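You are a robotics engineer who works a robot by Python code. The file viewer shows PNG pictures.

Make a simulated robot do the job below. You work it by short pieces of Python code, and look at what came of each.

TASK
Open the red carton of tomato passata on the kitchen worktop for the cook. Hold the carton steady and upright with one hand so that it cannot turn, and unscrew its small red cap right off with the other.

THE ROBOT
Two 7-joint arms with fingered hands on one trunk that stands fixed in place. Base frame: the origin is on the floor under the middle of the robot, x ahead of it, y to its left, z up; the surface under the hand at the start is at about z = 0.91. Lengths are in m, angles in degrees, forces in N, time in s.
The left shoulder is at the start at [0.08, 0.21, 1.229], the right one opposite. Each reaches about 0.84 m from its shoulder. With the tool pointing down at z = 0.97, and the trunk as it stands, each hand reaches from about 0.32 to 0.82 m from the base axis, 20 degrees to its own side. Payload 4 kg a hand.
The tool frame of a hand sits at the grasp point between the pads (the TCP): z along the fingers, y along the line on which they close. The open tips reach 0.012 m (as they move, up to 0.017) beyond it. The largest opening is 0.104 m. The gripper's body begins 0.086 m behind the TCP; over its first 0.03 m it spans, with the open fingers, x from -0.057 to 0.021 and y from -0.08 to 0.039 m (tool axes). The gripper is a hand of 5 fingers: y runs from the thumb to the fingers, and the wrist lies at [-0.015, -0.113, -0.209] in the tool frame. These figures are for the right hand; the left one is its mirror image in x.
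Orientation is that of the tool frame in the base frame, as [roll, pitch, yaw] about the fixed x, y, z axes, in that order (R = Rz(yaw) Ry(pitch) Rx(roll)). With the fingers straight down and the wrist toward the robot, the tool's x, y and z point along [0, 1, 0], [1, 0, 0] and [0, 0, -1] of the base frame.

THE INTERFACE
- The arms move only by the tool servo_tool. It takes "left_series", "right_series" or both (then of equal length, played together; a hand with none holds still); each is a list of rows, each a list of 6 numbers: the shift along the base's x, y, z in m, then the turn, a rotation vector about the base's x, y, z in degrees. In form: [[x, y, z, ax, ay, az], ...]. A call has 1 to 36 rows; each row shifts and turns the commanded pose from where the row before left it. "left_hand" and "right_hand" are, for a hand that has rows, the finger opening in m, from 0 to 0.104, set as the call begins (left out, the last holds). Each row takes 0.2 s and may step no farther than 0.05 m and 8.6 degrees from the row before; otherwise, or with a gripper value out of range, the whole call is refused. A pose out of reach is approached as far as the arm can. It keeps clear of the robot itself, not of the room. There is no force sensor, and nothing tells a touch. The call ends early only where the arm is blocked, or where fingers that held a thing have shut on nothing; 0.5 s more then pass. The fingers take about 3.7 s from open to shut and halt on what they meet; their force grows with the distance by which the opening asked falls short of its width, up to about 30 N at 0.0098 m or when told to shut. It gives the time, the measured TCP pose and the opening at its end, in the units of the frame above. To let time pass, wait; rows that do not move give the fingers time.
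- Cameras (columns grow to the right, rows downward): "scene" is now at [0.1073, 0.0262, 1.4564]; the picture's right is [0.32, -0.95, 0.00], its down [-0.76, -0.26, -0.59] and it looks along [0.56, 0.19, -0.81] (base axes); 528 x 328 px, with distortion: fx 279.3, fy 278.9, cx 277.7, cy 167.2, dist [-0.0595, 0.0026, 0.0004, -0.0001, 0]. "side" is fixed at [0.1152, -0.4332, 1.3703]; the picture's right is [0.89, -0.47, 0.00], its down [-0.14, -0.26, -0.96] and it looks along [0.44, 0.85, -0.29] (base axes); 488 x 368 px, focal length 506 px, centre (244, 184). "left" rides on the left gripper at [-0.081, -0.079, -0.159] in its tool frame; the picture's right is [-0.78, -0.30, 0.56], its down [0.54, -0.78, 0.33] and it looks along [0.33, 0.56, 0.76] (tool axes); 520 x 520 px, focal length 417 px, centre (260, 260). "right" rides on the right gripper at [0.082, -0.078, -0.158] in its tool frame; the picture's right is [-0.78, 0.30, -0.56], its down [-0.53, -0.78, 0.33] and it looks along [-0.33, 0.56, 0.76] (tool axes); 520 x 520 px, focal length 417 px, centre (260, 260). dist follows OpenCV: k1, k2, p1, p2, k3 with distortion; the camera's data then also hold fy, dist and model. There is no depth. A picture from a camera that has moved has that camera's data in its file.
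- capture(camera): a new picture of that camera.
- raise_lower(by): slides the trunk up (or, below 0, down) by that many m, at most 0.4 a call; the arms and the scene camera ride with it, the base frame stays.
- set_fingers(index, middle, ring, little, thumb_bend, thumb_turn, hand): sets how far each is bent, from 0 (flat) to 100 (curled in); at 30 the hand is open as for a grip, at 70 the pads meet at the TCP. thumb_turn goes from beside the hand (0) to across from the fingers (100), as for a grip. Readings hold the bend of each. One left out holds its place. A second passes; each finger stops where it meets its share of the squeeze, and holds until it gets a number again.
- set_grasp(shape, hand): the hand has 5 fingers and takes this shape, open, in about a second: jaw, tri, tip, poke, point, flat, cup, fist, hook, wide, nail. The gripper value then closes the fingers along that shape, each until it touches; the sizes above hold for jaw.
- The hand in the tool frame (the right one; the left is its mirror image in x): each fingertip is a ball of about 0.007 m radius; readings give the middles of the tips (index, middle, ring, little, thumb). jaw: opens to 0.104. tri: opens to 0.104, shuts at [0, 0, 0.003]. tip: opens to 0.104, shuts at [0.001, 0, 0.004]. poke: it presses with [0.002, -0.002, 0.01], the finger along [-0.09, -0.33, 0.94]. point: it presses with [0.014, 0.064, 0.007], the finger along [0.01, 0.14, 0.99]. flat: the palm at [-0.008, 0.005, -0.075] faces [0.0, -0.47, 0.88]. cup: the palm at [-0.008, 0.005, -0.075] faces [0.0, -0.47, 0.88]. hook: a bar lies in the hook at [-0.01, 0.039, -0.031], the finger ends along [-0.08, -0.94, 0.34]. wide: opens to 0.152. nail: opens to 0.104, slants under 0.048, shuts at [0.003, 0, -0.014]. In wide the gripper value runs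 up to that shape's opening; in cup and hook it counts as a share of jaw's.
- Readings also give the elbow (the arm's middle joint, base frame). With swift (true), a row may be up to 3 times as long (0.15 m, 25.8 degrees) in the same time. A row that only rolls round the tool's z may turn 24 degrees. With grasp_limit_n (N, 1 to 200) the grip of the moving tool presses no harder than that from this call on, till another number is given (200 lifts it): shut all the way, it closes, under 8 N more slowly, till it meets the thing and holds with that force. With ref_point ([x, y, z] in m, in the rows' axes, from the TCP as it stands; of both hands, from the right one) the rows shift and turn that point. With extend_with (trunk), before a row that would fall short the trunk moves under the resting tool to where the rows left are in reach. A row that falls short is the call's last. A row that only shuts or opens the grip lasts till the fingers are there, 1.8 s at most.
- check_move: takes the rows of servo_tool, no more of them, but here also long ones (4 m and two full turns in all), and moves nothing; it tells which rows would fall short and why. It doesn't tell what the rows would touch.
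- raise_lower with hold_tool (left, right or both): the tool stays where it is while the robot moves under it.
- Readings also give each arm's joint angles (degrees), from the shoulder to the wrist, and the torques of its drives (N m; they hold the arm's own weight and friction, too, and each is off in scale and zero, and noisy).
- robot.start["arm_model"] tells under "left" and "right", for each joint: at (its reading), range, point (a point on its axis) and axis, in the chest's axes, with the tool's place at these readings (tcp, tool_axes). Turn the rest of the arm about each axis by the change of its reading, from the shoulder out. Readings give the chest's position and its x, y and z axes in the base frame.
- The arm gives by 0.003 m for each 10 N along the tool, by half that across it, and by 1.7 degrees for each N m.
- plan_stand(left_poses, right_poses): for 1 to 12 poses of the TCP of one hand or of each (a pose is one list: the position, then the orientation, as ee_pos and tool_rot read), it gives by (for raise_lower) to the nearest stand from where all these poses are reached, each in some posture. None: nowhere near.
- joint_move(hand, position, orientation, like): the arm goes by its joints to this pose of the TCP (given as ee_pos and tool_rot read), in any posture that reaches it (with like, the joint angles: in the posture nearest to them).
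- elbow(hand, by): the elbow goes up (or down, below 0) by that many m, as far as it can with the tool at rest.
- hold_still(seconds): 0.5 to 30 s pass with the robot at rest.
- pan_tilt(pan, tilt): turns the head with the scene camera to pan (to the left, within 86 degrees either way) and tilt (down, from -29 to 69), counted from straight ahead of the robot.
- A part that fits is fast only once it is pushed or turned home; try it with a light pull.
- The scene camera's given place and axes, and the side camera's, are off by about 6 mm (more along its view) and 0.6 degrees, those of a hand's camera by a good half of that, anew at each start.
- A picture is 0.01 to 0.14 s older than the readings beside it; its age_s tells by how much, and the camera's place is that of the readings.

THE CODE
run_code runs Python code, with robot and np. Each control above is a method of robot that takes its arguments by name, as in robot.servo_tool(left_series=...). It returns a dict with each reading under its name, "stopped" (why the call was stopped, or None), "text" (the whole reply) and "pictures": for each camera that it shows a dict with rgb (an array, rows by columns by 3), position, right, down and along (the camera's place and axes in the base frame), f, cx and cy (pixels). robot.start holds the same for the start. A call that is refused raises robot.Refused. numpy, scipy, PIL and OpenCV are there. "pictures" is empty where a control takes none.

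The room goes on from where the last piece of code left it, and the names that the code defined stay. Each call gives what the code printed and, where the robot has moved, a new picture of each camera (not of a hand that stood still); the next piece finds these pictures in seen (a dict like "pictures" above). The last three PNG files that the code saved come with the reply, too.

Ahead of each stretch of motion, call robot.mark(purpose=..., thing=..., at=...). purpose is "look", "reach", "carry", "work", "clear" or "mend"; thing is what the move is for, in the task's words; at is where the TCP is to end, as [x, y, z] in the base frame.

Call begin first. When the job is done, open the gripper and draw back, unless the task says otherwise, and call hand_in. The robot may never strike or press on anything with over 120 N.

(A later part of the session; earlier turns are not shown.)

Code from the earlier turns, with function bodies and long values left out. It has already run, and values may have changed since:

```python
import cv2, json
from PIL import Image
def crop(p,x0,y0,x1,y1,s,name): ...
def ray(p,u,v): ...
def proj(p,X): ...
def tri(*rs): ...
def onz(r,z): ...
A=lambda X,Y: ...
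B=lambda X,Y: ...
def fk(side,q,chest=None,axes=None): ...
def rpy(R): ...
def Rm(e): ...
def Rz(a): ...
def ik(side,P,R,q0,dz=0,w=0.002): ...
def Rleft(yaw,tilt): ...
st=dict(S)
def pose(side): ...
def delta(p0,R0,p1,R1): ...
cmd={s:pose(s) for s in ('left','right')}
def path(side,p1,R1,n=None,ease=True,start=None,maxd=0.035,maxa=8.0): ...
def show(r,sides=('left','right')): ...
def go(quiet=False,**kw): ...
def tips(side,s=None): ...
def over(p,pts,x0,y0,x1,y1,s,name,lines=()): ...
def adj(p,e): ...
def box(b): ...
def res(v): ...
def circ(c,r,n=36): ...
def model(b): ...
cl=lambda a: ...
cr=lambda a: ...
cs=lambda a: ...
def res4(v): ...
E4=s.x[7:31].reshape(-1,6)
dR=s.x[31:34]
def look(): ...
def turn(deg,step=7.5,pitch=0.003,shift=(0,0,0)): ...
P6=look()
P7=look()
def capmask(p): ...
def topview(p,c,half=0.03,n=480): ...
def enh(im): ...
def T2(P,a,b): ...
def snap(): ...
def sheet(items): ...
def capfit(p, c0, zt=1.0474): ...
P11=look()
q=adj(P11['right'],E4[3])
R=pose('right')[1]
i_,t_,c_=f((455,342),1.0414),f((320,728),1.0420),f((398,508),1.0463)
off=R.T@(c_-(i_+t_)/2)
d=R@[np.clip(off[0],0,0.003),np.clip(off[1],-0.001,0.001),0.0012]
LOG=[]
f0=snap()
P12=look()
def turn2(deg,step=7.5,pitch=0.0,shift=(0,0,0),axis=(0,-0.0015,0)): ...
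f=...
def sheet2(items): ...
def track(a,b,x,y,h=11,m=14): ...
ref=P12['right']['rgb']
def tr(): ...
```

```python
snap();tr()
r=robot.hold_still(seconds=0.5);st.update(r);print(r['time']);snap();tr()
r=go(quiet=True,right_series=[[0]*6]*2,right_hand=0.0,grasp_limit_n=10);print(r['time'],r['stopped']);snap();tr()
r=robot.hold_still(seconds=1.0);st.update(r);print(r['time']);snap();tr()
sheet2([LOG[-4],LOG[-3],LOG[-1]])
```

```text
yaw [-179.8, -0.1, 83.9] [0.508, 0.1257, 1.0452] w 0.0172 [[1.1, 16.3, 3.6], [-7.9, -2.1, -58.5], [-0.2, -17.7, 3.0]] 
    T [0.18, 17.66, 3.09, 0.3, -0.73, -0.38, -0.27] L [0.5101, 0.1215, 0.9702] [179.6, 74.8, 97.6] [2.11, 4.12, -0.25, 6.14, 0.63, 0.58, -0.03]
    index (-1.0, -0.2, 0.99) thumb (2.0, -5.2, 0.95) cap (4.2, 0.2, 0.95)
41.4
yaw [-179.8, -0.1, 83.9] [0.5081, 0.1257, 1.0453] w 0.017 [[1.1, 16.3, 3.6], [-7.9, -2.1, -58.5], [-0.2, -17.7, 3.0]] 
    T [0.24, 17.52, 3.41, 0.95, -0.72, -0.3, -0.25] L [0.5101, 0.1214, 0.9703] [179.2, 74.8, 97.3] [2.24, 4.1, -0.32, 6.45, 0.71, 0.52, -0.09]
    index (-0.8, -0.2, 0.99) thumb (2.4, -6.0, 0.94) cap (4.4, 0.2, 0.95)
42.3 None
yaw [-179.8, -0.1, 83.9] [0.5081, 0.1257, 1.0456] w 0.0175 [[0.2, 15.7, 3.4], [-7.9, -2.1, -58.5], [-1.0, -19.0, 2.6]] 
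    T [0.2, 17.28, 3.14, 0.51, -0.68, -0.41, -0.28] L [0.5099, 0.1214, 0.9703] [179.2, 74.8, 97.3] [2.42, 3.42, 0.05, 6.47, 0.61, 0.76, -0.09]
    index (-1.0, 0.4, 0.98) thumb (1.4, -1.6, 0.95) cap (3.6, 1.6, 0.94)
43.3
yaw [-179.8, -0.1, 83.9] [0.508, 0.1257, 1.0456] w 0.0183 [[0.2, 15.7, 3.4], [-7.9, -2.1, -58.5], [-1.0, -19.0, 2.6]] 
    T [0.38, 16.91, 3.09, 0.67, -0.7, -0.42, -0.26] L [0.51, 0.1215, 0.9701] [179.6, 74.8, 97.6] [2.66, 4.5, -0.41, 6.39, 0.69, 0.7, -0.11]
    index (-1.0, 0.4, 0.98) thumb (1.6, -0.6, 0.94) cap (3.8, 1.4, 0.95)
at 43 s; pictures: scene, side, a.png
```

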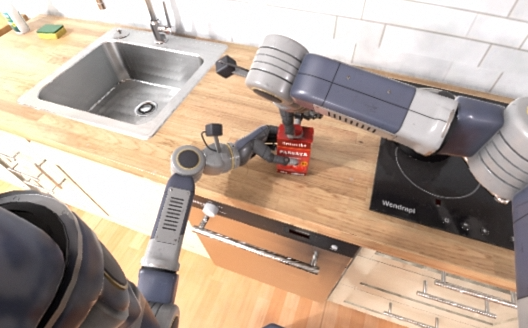

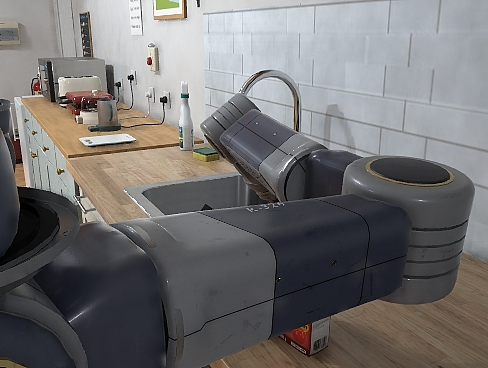

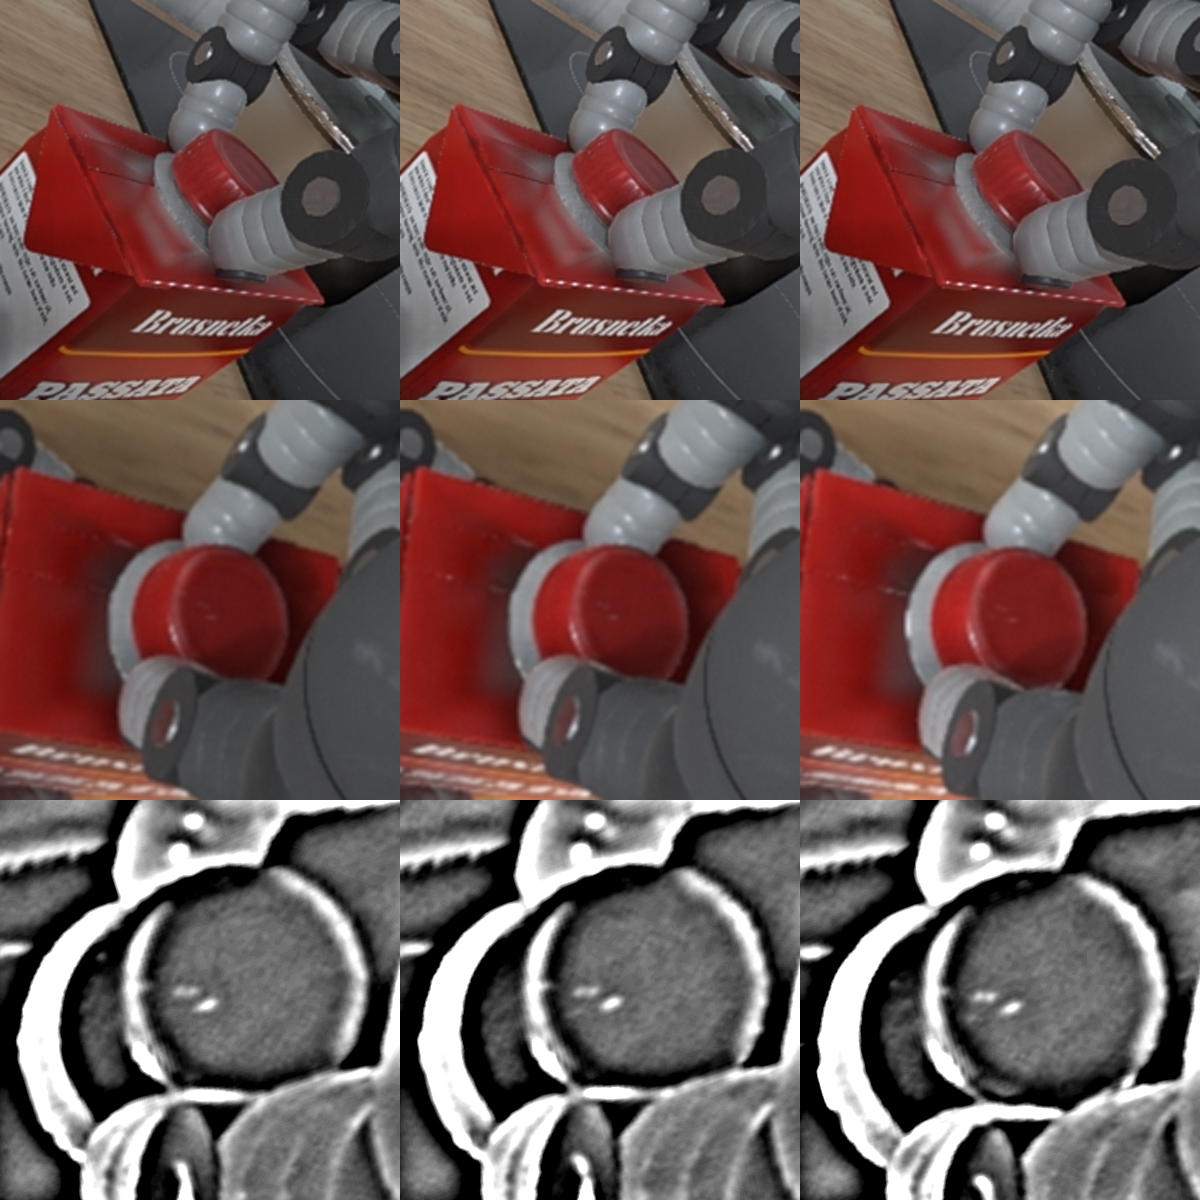

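```python
def avg(cam,n=4):
    ps=[robot.capture(camera=cam)['pictures'][cam] for i in range(n)]
    p=dict(ps[-1]);p['rgb']=np.mean([q['rgb'] for q in ps],axis=0).astype(np.uint8);return p
pl=avg('left');pr=avg('right')
gam=lambda im:(255*(im/255.)**0.7).astype(np.uint8)
crop(gam(pl['rgb']),300,170,440,330,7,'a.png')
crop(gam(P7['left']['rgb']),320,70,520,320,4.5,'b.png')
crop(gam(P6['left']['rgb']),300,140,470,330,6,'c.png')
```

```text
at 43 s; pictures: a.png, b.png, c.png
```

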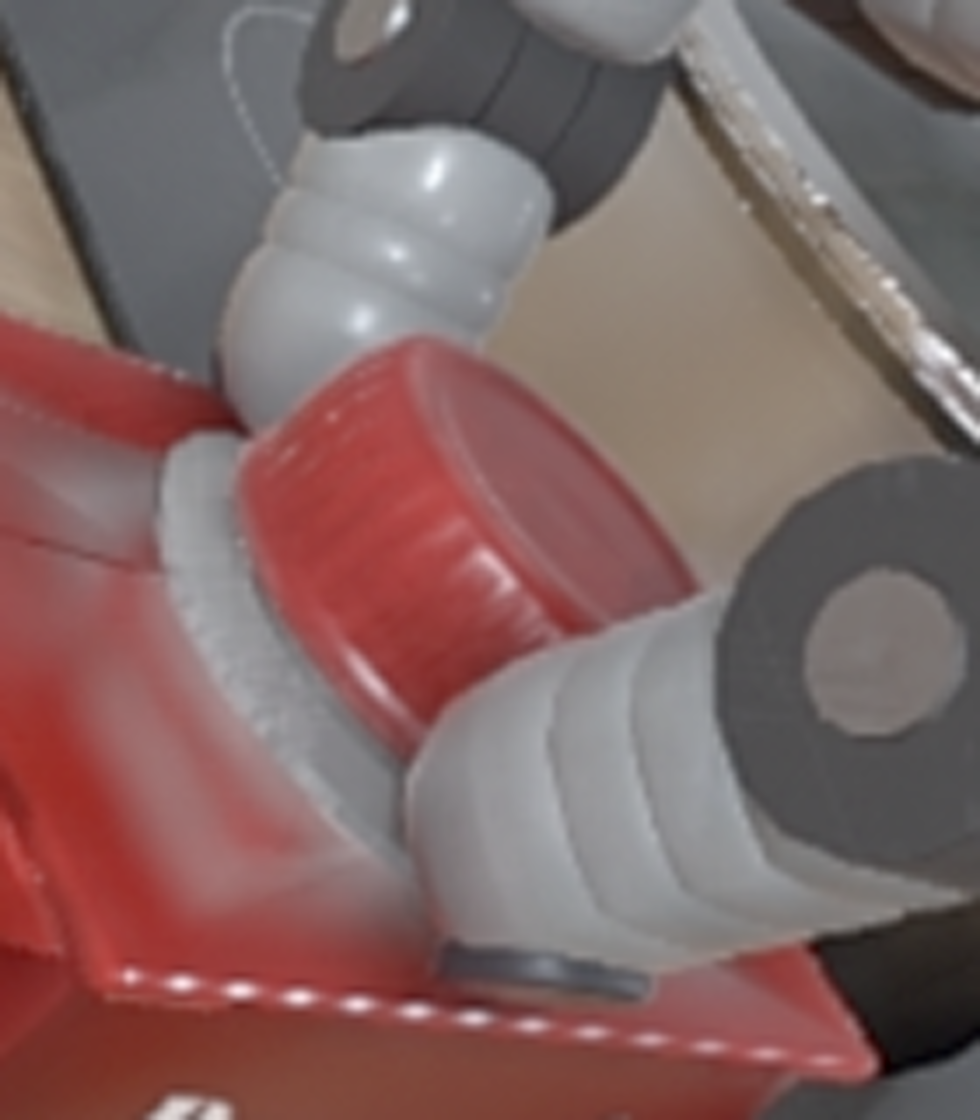

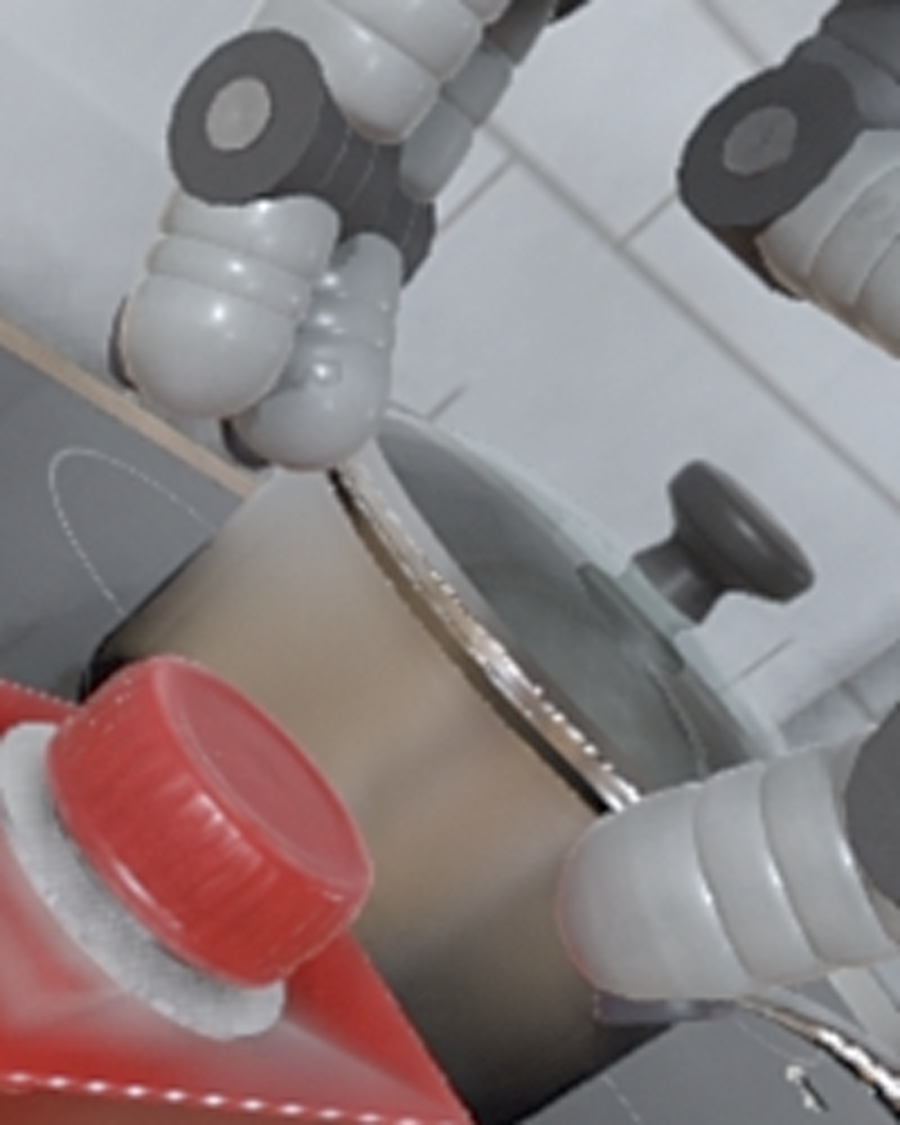

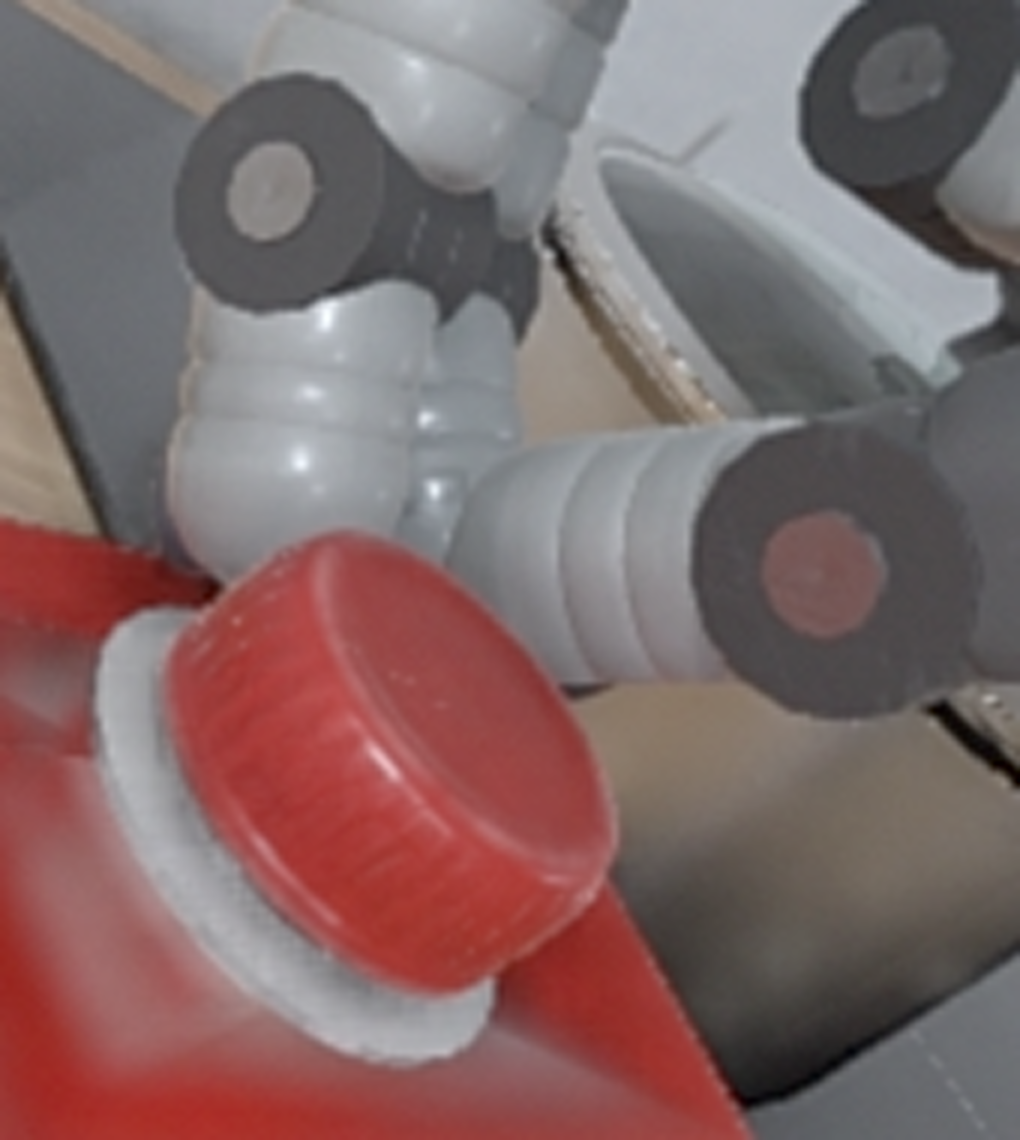

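```python
print(cmd['right'][0],st['right_ee_pos'],st['chest position'])
for s_,P in LOG: print(s_['time'],s_['chest position'],s_['right_ee_pos'],s_['right_joint torques'][1],s_['left_joint torques'][3])
ql=adj(pl,E4[2]);qr=adj(pr,E4[3]);qr['position']=qr['position']+dR
ct,e=tri(ray(ql,300+560/7,170+490/7),ray(qr,175+229/2.667,260+218/2.667));print(ct,e)
L=[circ(ct,0.0116),circ(ct-[0,0,0.011],0.0125),circ(ct-[0,0,0.0143],0.0155)]
over(ql,tips('right')+dR,300,170,440,330,7,'a.png',L)
over(qr,tips('right')+dR,200,280,310,410,8,'b.png',L)
```

```text
[0.5097 0.1264 1.0434] [0.508, 0.1257, 1.0456] [0.0036, 0.0011, 1.2302]
34.9 [0.0037, 0.0016, 1.2264] [0.508, 0.1248, 1.0432] 17.6 7.17
36.4 [0.0038, 0.0014, 1.2264] [0.508, 0.1233, 1.0445] 18.5 7.15
37.8 [0.004, 0.0012, 1.2302] [0.5095, 0.1256, 1.0443] 17.84 7.15
38.8 [0.0039, 0.0013, 1.2302] [0.5081, 0.1257, 1.0452] 17.8 6.49
39.5 [0.0039, 0.0013, 1.2302] [0.5081, 0.1256, 1.0453] 17.93 7.3
40.2 [0.0038, 0.0012, 1.2302] [0.5081, 0.1256, 1.0452] 17.71 7.09
40.9 [0.0038, 0.0011, 1.2302] [0.508, 0.1257, 1.0452] 17.66 6.14
40.9 [0.0038, 0.0011, 1.2302] [0.508, 0.1257, 1.0452] 17.66 6.14
41.4 [0.0038, 0.0011, 1.2302] [0.5081, 0.1257, 1.0453] 17.52 6.45
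42.3 [0.0036, 0.0011, 1.2303] [0.5081, 0.1257, 1.0456] 17.28 6.47
43.3 [0.0036, 0.0011, 1.2302] [0.508, 0.1257, 1.0456] 16.91 6.39
[0.5091 0.1226 1.0442] [np.float64(0.0008205165116660938), np.float64(0.0008205165116660909)]
at 43 s; pictures: a.png, b.png
```

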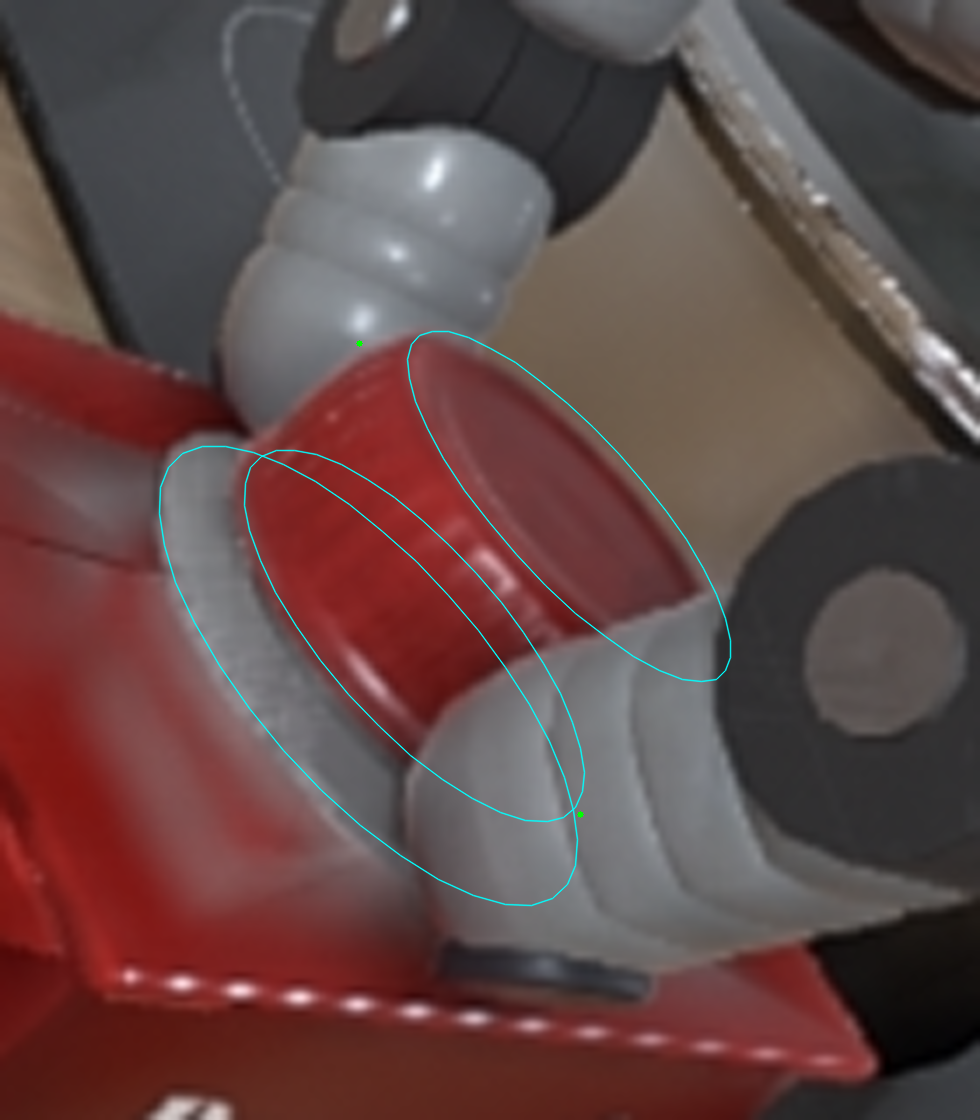

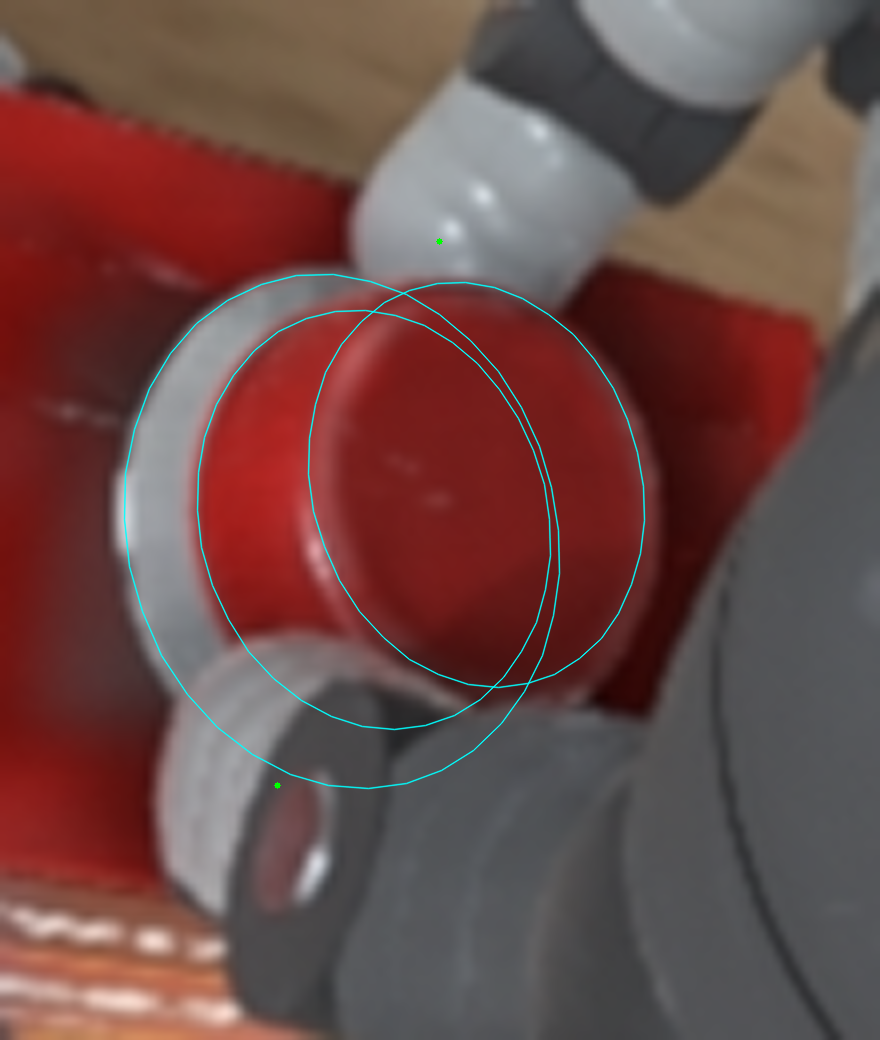

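```python
robot.mark(purpose='mend',thing='small red cap',at=[0.508,0.124,1.048])
r=go(right_series=[[0]*6,[0]*6,[-0.0006,-0.001,0.0023,0,0,0],[-0.0006,-0.001,0.0023,0,0,0]],right_hand=0.036,grasp_limit_n=200)
LOG=[];snap()
P13=LOG[-1][1]
def capfit2(P,c0=(0.508,0.124)):
    c,b=capfit(P['right'],c0,1.0468);return c
c=capfit2(P13);R=pose('right')[1];print(c,R.T@(c-pose('right')[0]))
def ov(P,c):
    ql=adj(P['left'],E4[2]);qr=adj(P['right'],E4[3]);qr['position']=qr['position']+dR;ct=c+dR
    L=[circ(ct,0.0116),circ(ct-[0,0,0.011],0.0128),circ(ct-[0,0,0.0143],0.0158)]
    over(ql,tips('right')+dR,300,160,460,330,6,'a.png',L)
    over(qr,tips('right')+dR,195,270,310,420,7,'b.png',L)
ov(P13,c)
```

```text
t 45.4 stopped None chest [0.0037, 0.0012, 1.2302]
  right ee_pos [0.5062, 0.1232, 1.0486]
  right tool_rot [-179.9, -0.1, 84.0]
  right gripper_width 0.0341
  right bend [55.0, 93.0, 95.0, 96.0, 57.0, 100.0]
  right fingertips [[-0.0003, 0.0259, 0.0044], [-0.0093, -0.0044, -0.0472], [-0.0261, -0.007, -0.055], [-0.0375, -0.0079, -0.0623], [0.0006, -0.027, 0.0029]]
  right joint angles [-9.6, 90.6, -85.0, 74.6, 52.2, -94.0, 87.3]
  right joint torques [-0.6, 17.48, 3.43, 0.53, -0.59, 0.04, -0.18]
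  right elbow [0.378, -0.1811, 1.2352]
yaw [-179.9, -0.1, 84.0] [0.5062, 0.1232, 1.0486] w 0.0341 [[-0.3, 25.9, 4.4], [-9.3, -4.4, -47.2], [0.6, -27.0, 2.9]] 
    T [-0.6, 17.48, 3.43, 0.53, -0.59, 0.04, -0.18] L [0.51, 0.1226, 0.9698] [179.9, 74.8, 97.7] [1.46, 4.25, -1.09, 7.76, 1.24, 0.52, -0.16]
[0.5078 0.1224 1.0468] [-0.0006  0.0017  0.0018]
at 45 s; pictures: scene, right, side, a.png, b.png
```

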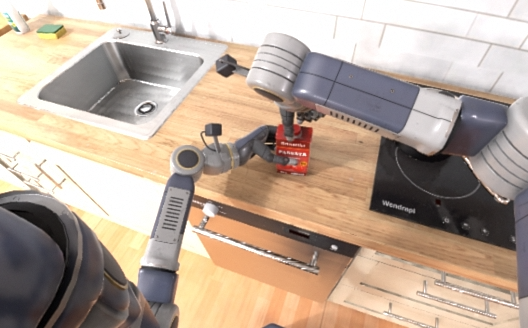

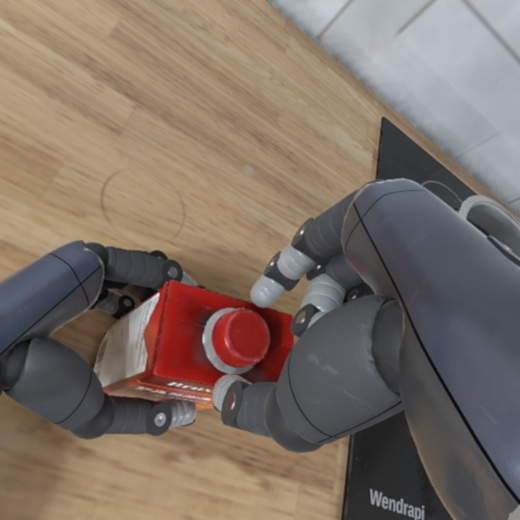

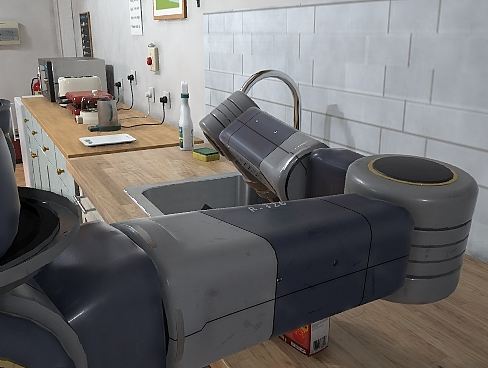

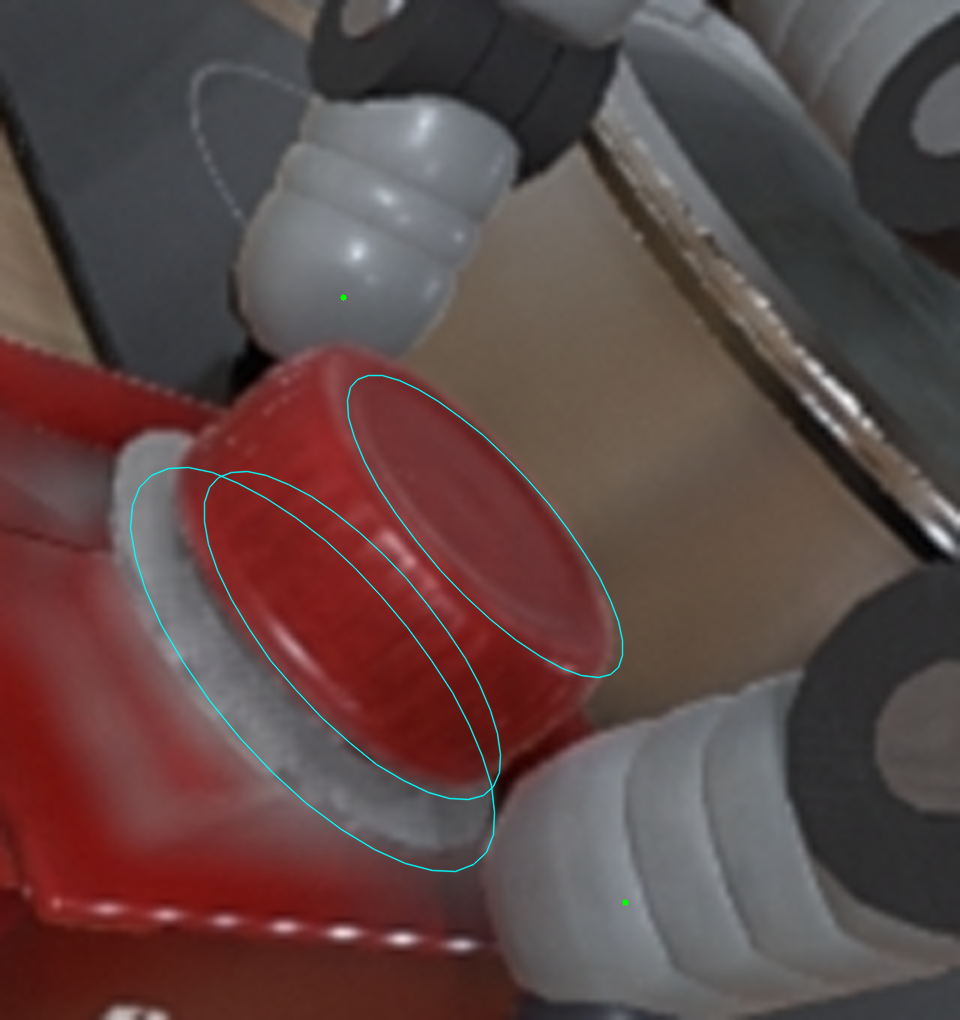

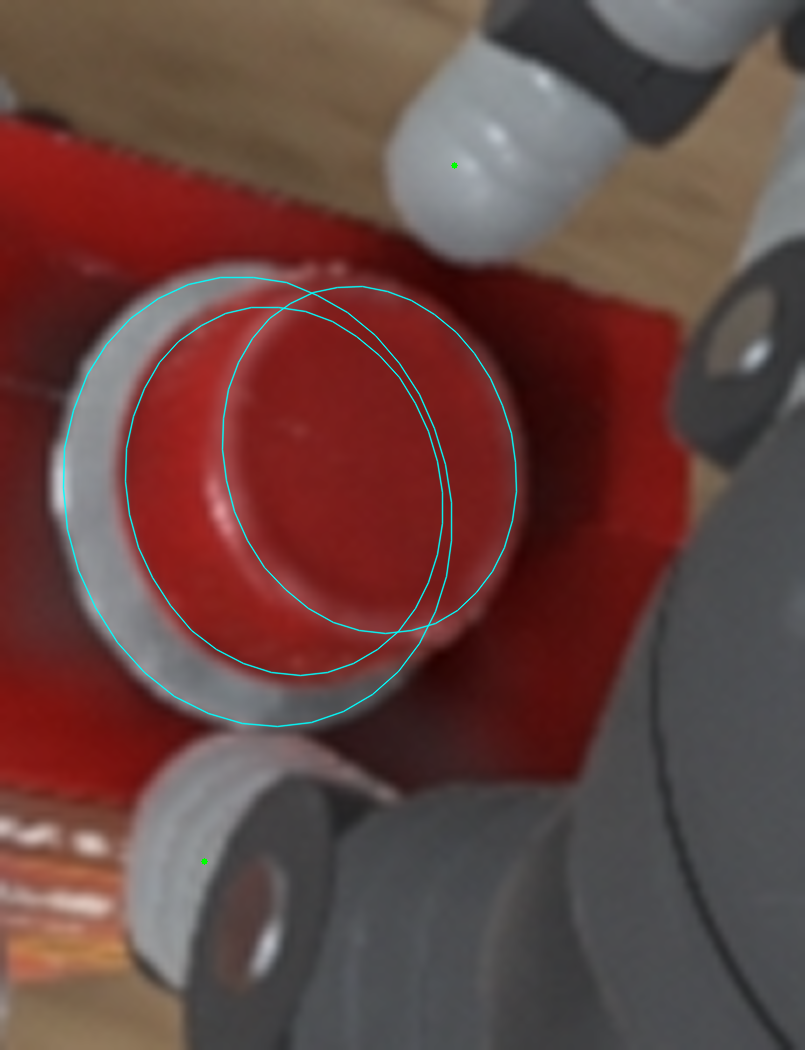

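```python
def T3(P,a,b):
    return tri(ray(adj(P['left'],E4[2]),300+a[0]/6,160+a[1]/6),(lambda r:(r[0]+dR,r[1]))(ray(adj(P['right'],E4[3]),195+b[0]/7,270+b[1]/7)))
c,e=T3(P13,(472,505),(368,458));print(c,e)
for n,a,b in [('index',(345,287),(477,172)),('thumb',(625,885),(250,858))]:
    x,e=T3(P13,a,b);print(n,x,e,'tool rel cap top',R.T@(x-c))
print(tips('right')[[0,4]]+dR, cmd['right'][0])
```

```text
[0.5086 0.1251 1.0439] [np.float64(0.0006623353844598272), np.float64(0.0006623353844599333)]
index [0.5335 0.1206 1.0411] [np.float64(0.0007576455504568232), np.float64(0.0007576455504570324)] tool rel cap top [-0.0019  0.0252  0.0028]
thumb [0.482  0.1253 1.0418] [np.float64(0.0006218258442661371), np.float64(0.0006218258442661186)] tool rel cap top [-0.0026 -0.0265  0.0021]
[[0.5326 0.122  1.041 ]
 [0.4801 0.1284 1.0426]] [0.5085 0.1244 1.048 ]
at 45 s; pictures: none, as the robot has not moved
```

```python
r=go(quiet=True,right_series=[[0.0005,0.0013,-0.0010,0,0,0]]+[[0]*6]*5,right_hand=0.0)
print(r['time']);snap();tr()
r=robot.hold_still(seconds=0.8);st.update(r);print(r['time']);snap();tr();show(r,['right'])
sheet2(LOG[-3:])
```

```text
47.1
yaw [-179.9, -0.1, 83.9] [0.5074, 0.1246, 1.0484] w 0.0176 [[0.0, 16.0, 4.1], [-9.9, -4.4, -56.2], [-0.1, -18.1, 2.8]] 
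    T [-1.38, 17.35, 3.22, 1.09, -0.6, 0.39, -0.06] L [0.5101, 0.123, 0.97] [179.8, 74.9, 97.5] [1.0, 3.4, -1.21, 7.13, 1.17, 0.25, -0.11]
    index (0.4, -0.6, 0.98) thumb (2.4, -5.4, 0.93) cap (-11.0, -3.2, 0.95)
47.9
yaw [-179.9, -0.1, 83.9] [0.5075, 0.1247, 1.0484] w 0.0176 [[0.0, 16.0, 4.1], [-7.6, -2.8, -59.1], [-0.1, -18.1, 2.8]] 
    T [-0.93, 16.7, 3.29, 0.9, -0.69, 0.34, -0.1] L [0.5101, 0.123, 0.97] [179.4, 74.9, 97.2] [1.05, 3.24, -1.49, 7.45, 1.18, 0.23, -0.1]
    index (0.6, -0.6, 0.99) thumb (2.6, -5.6, 0.94) cap (-11.0, -3.2, 0.95)
t 47.9 stopped None chest [0.0037, 0.0011, 1.2302]
  right ee_pos [0.5075, 0.1247, 1.0484]
  right tool_rot [-179.9, -0.1, 83.9]
  right gripper_width 0.0176
  right bend [62.0, 100.0, 100.0, 100.0, 62.0, 100.0]
  right fingertips [[0.0, 0.016, 0.0041], [-0.0076, -0.0028, -0.0591], [-0.0249, -0.004, -0.0663], [-0.0369, -0.006, -0.0694], [-0.0001, -0.0181, 0.0028]]
  right joint angles [-9.7, 90.6, -85.0, 74.4, 52.2, -94.0, 87.2]
  right joint torques [-0.93, 16.7, 3.29, 0.9, -0.69, 0.34, -0.1]
  right elbow [0.3793, -0.1778, 1.2328]
at 48 s; pictures: scene, right, side, a.png
```

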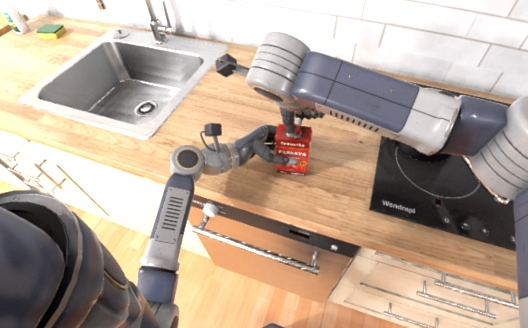

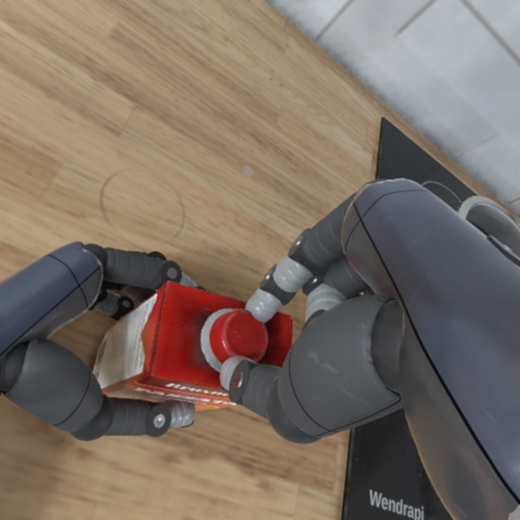

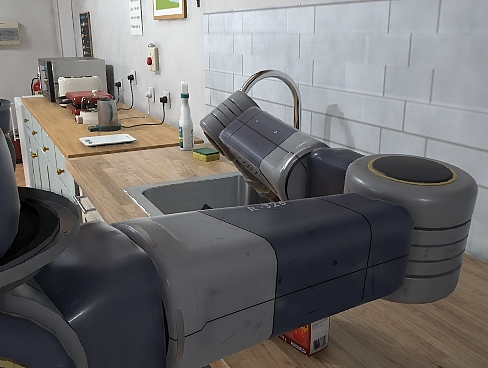

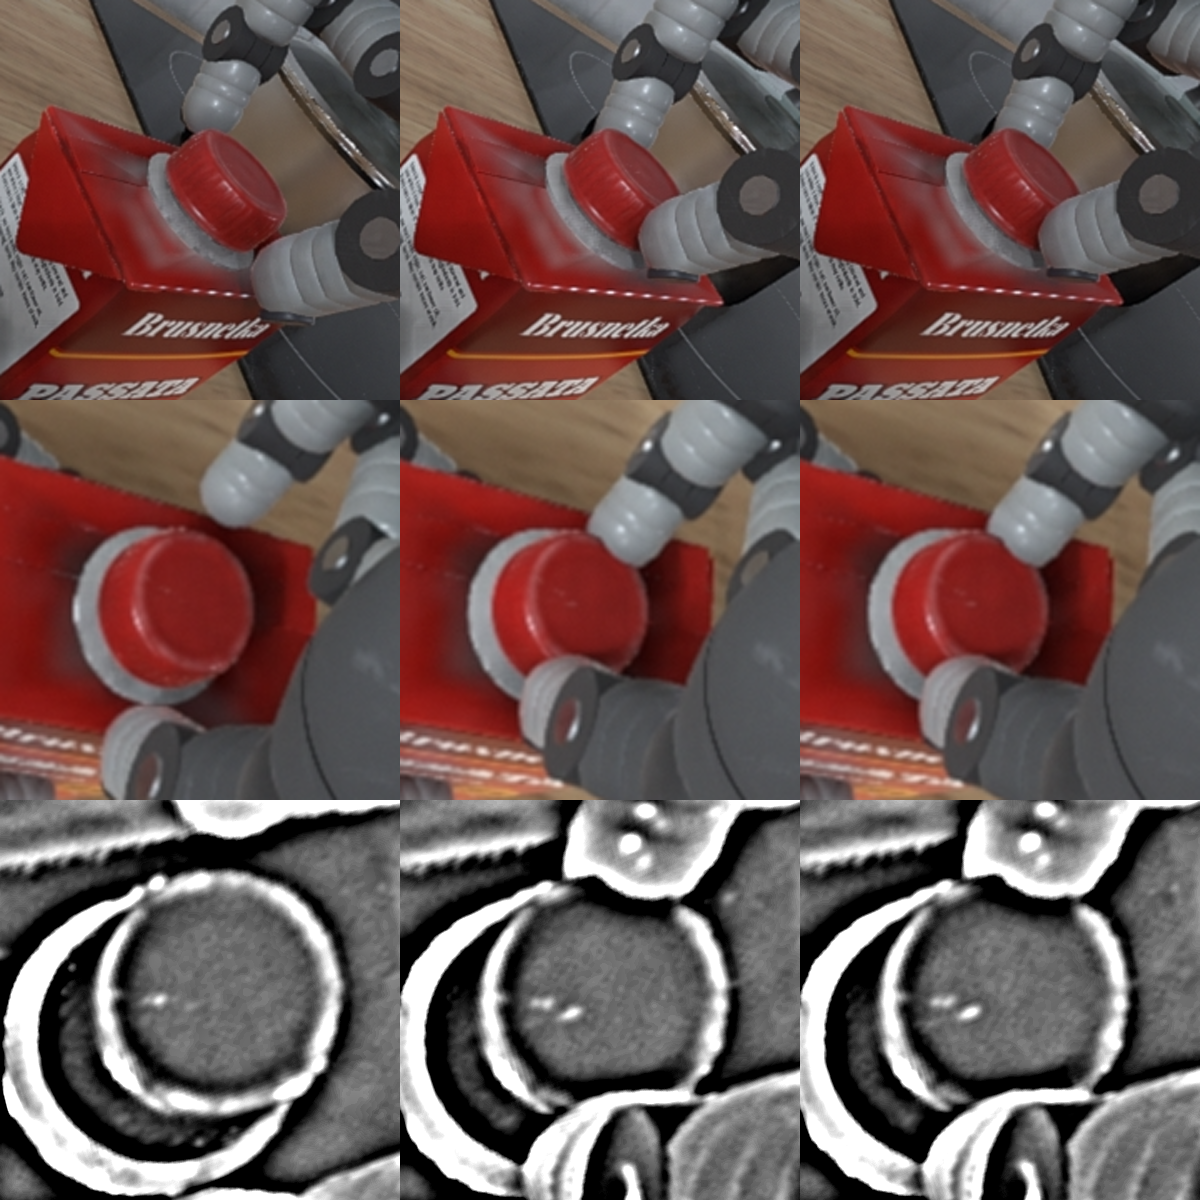

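```python
robot.mark(purpose='work',thing='small red cap',at=[0.508,0.125,1.048])
LOG=LOG[-1:]
for i in range(2):
    r=go(quiet=True,right_series=turn2(10,4,axis=(0.001,-0.001,0),shift=(0,0,-0.0005)))
    f=snap();tr()
    if r['stopped'] or abs(f[2,0])>8 or st['right_gripper_width']<0.014: print('stop',r['stopped']);break
sheet2(LOG[-3:])
```

```text
yaw [179.9, -0.3, 93.8] [0.5071, 0.1249, 1.0482] w 0.0179 [[-0.1, 16.9, 4.3], [-7.6, -2.8, -59.1], [3.6, -17.0, 2.6]] 
    T [-1.91, 14.95, 3.63, 1.75, -0.12, 0.73, -0.17] L [0.5103, 0.1222, 0.9697] [179.7, 74.9, 97.8] [0.28, 2.69, -1.71, 7.03, 1.08, 0.08, -0.19]
    index (0.8, -0.8, 0.97) thumb (-2.4, -9.4, 0.84) cap (-12.8, -5.8, 0.93)
yaw [179.7, 0.1, 103.5] [0.507, 0.1234, 1.0488] w 0.0179 [[0.7, 15.6, 3.8], [-7.6, -2.8, -59.1], [4.0, -16.8, 1.9]] 
    T [-2.44, 14.88, 3.82, 1.58, -0.28, 0.93, -0.29] L [0.5105, 0.1254, 0.9701] [179.7, 74.9, 97.9] [-0.26, 3.15, -2.52, 6.84, 1.11, -0.23, -0.14]
    index (0.8, -0.4, 0.96) thumb (-3.4, -10.4, 0.81) cap (-14.0, -11.0, 0.76)
at 50 s; pictures: scene, right, side, a.png
```

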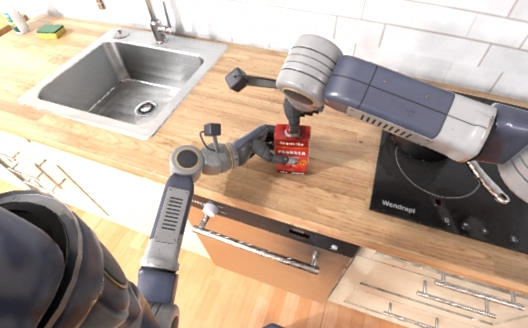

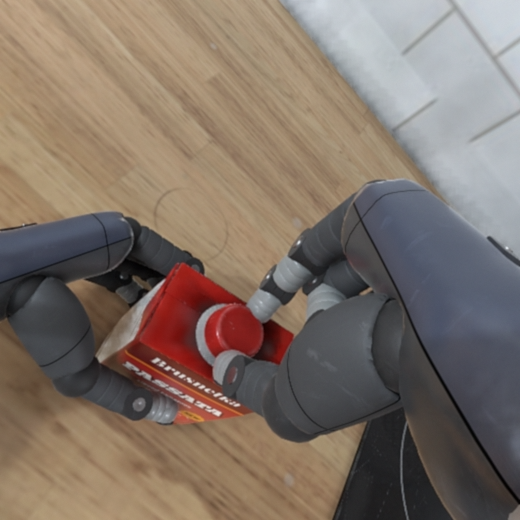

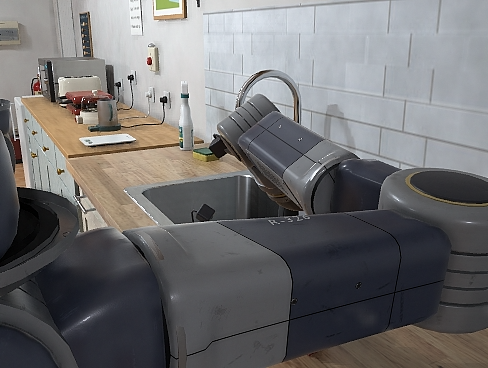

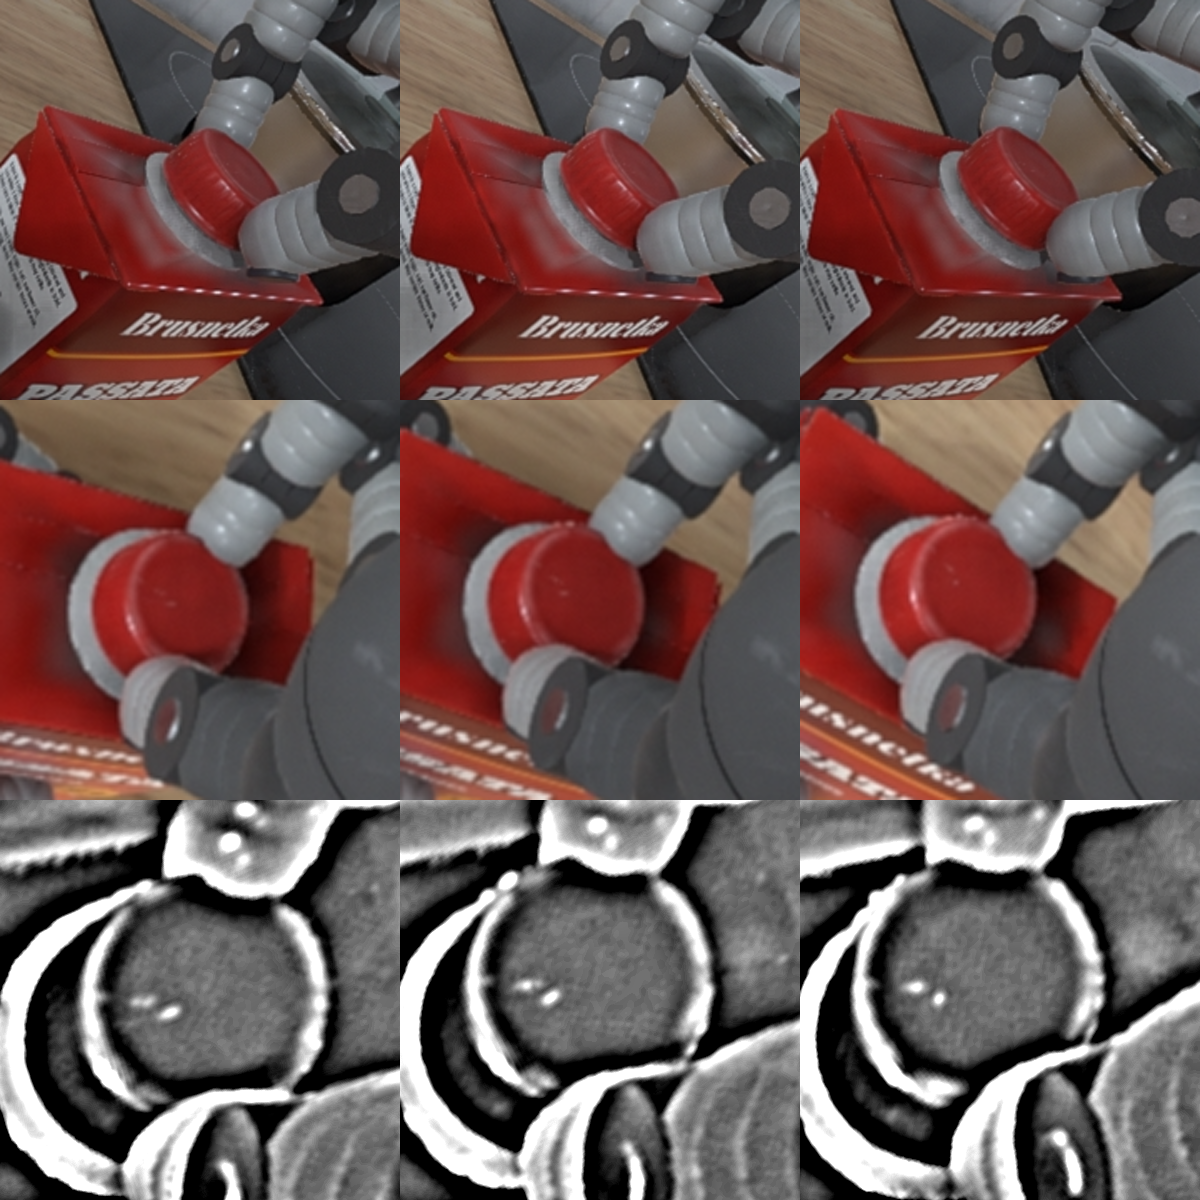

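```python
rows=[]
for s_,P in LOG[-3:]:
    c,b=capfit(P['right'],[0.508,0.126],1.0468);print(c)
    a=topview(P['right'],[c[0],c[1],1.0468],0.015,400);e=enh(a);cv2.line(e,(0,200),(399,200),(255,0,0),1);cv2.line(e,(200,0),(200,399),(255,0,0),1)
    t=topview(P['right'],[c[0],c[1],1.0325],0.045,400)
    l=cv2.resize(np.ascontiguousarray(P['left']['rgb'][205:305,315:415]),(400,400),interpolation=cv2.INTER_CUBIC)
    g=l[...,0].astype(np.float32);g=cv2.cvtColor(np.clip(120+8*(g-cv2.GaussianBlur(g,(0,0),8)),0,255).astype(np.uint8),cv2.COLOR_GRAY2RGB)
    rows.append(np.vstack([e,t,g]))
Image.fromarray(np.hstack(rows)).save('a.png')
```

```text
[0.507  0.124  1.0468]
[0.509  0.1254 1.0468]
[0.5092 0.127  1.0468]
at 50 s; pictures: a.png
```

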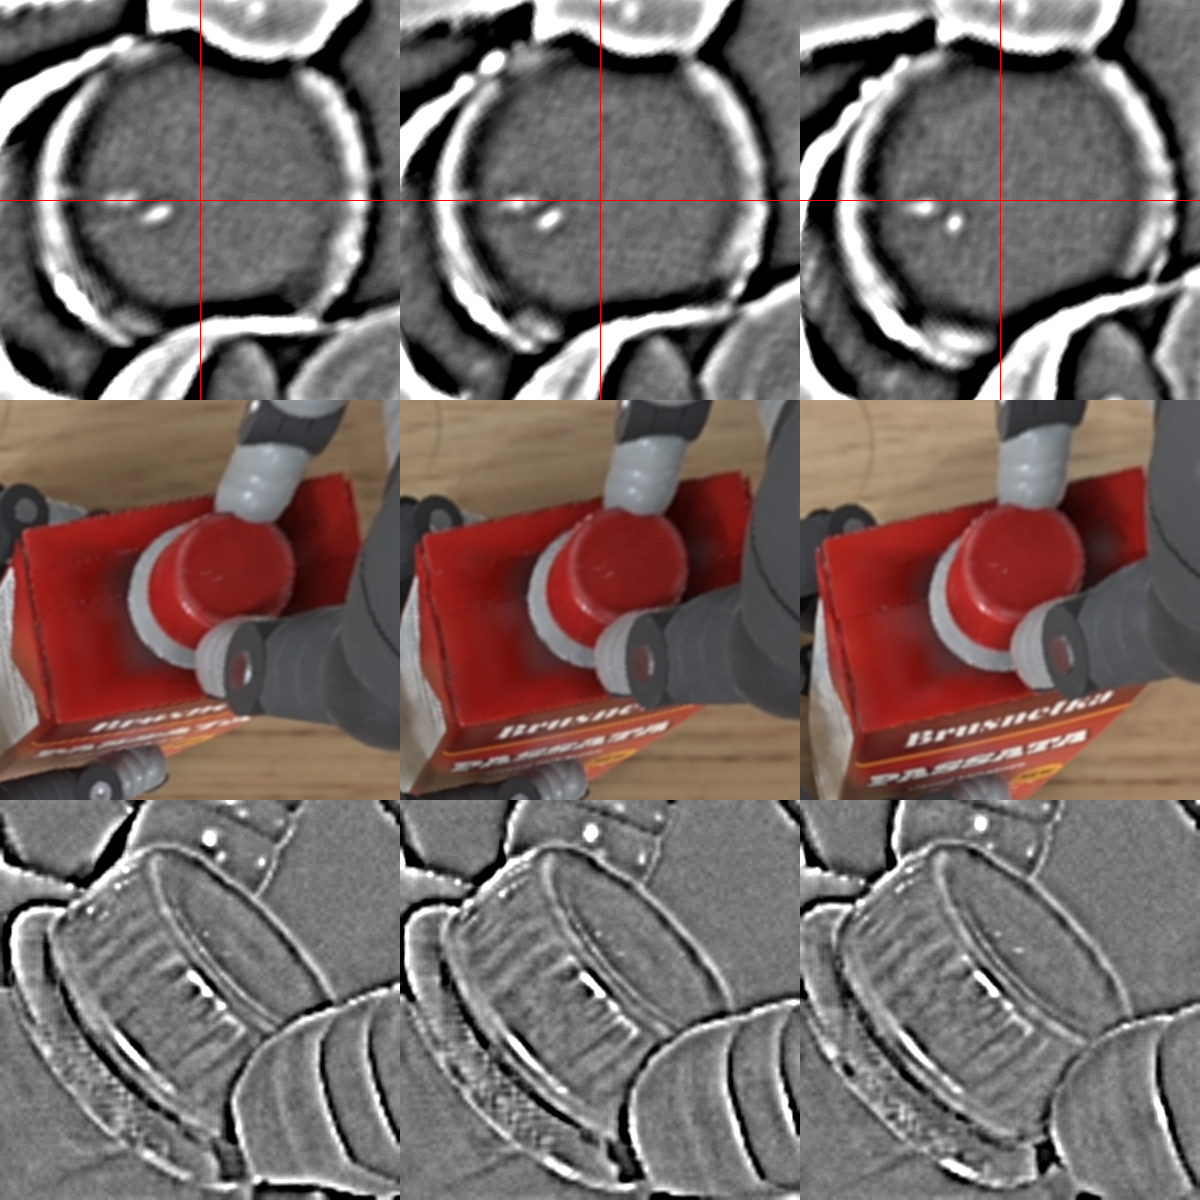

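```python
robot.mark(purpose='mend',thing='small red cap',at=[0.508,0.125,1.047])
r=go(quiet=True,right_series=[[0]*6,[0]*6,[0]*6,[0.0,0.0008,-0.0003,0,0,0]],right_hand=0.035)
LOG=[];snap();tr()
P14=LOG[-1][1]
c=capfit2(P14);R=pose('right')[1];print(c,R.T@(c-pose('right')[0]),cmd['right'][0])
ov(P14,c)
```

```text
yaw [180.0, 0.1, 103.9] [0.5082, 0.126, 1.0474] w 0.0358 [[0.8, 24.7, 4.4], [-8.2, -4.8, -47.3], [1.0, -26.2, 3.0]] 
    T [-0.56, 15.61, 3.51, 0.72, -0.58, 0.25, -0.14] L [0.5109, 0.1229, 0.9697] [179.8, 74.8, 97.6] [1.36, 3.83, -1.01, 7.19, 1.31, 0.56, 0.03]
    index (5.2, -13.0, 0.94) thumb (-5.2, 14.0, 0.86) cap (-5.8, -1.6, 0.93)
[0.5088 0.1244 1.0468] [-0.0017  0.0002  0.0006] [0.5093 0.1269 1.0457]
at 52 s; pictures: scene, right, side, a.png, b.png
```

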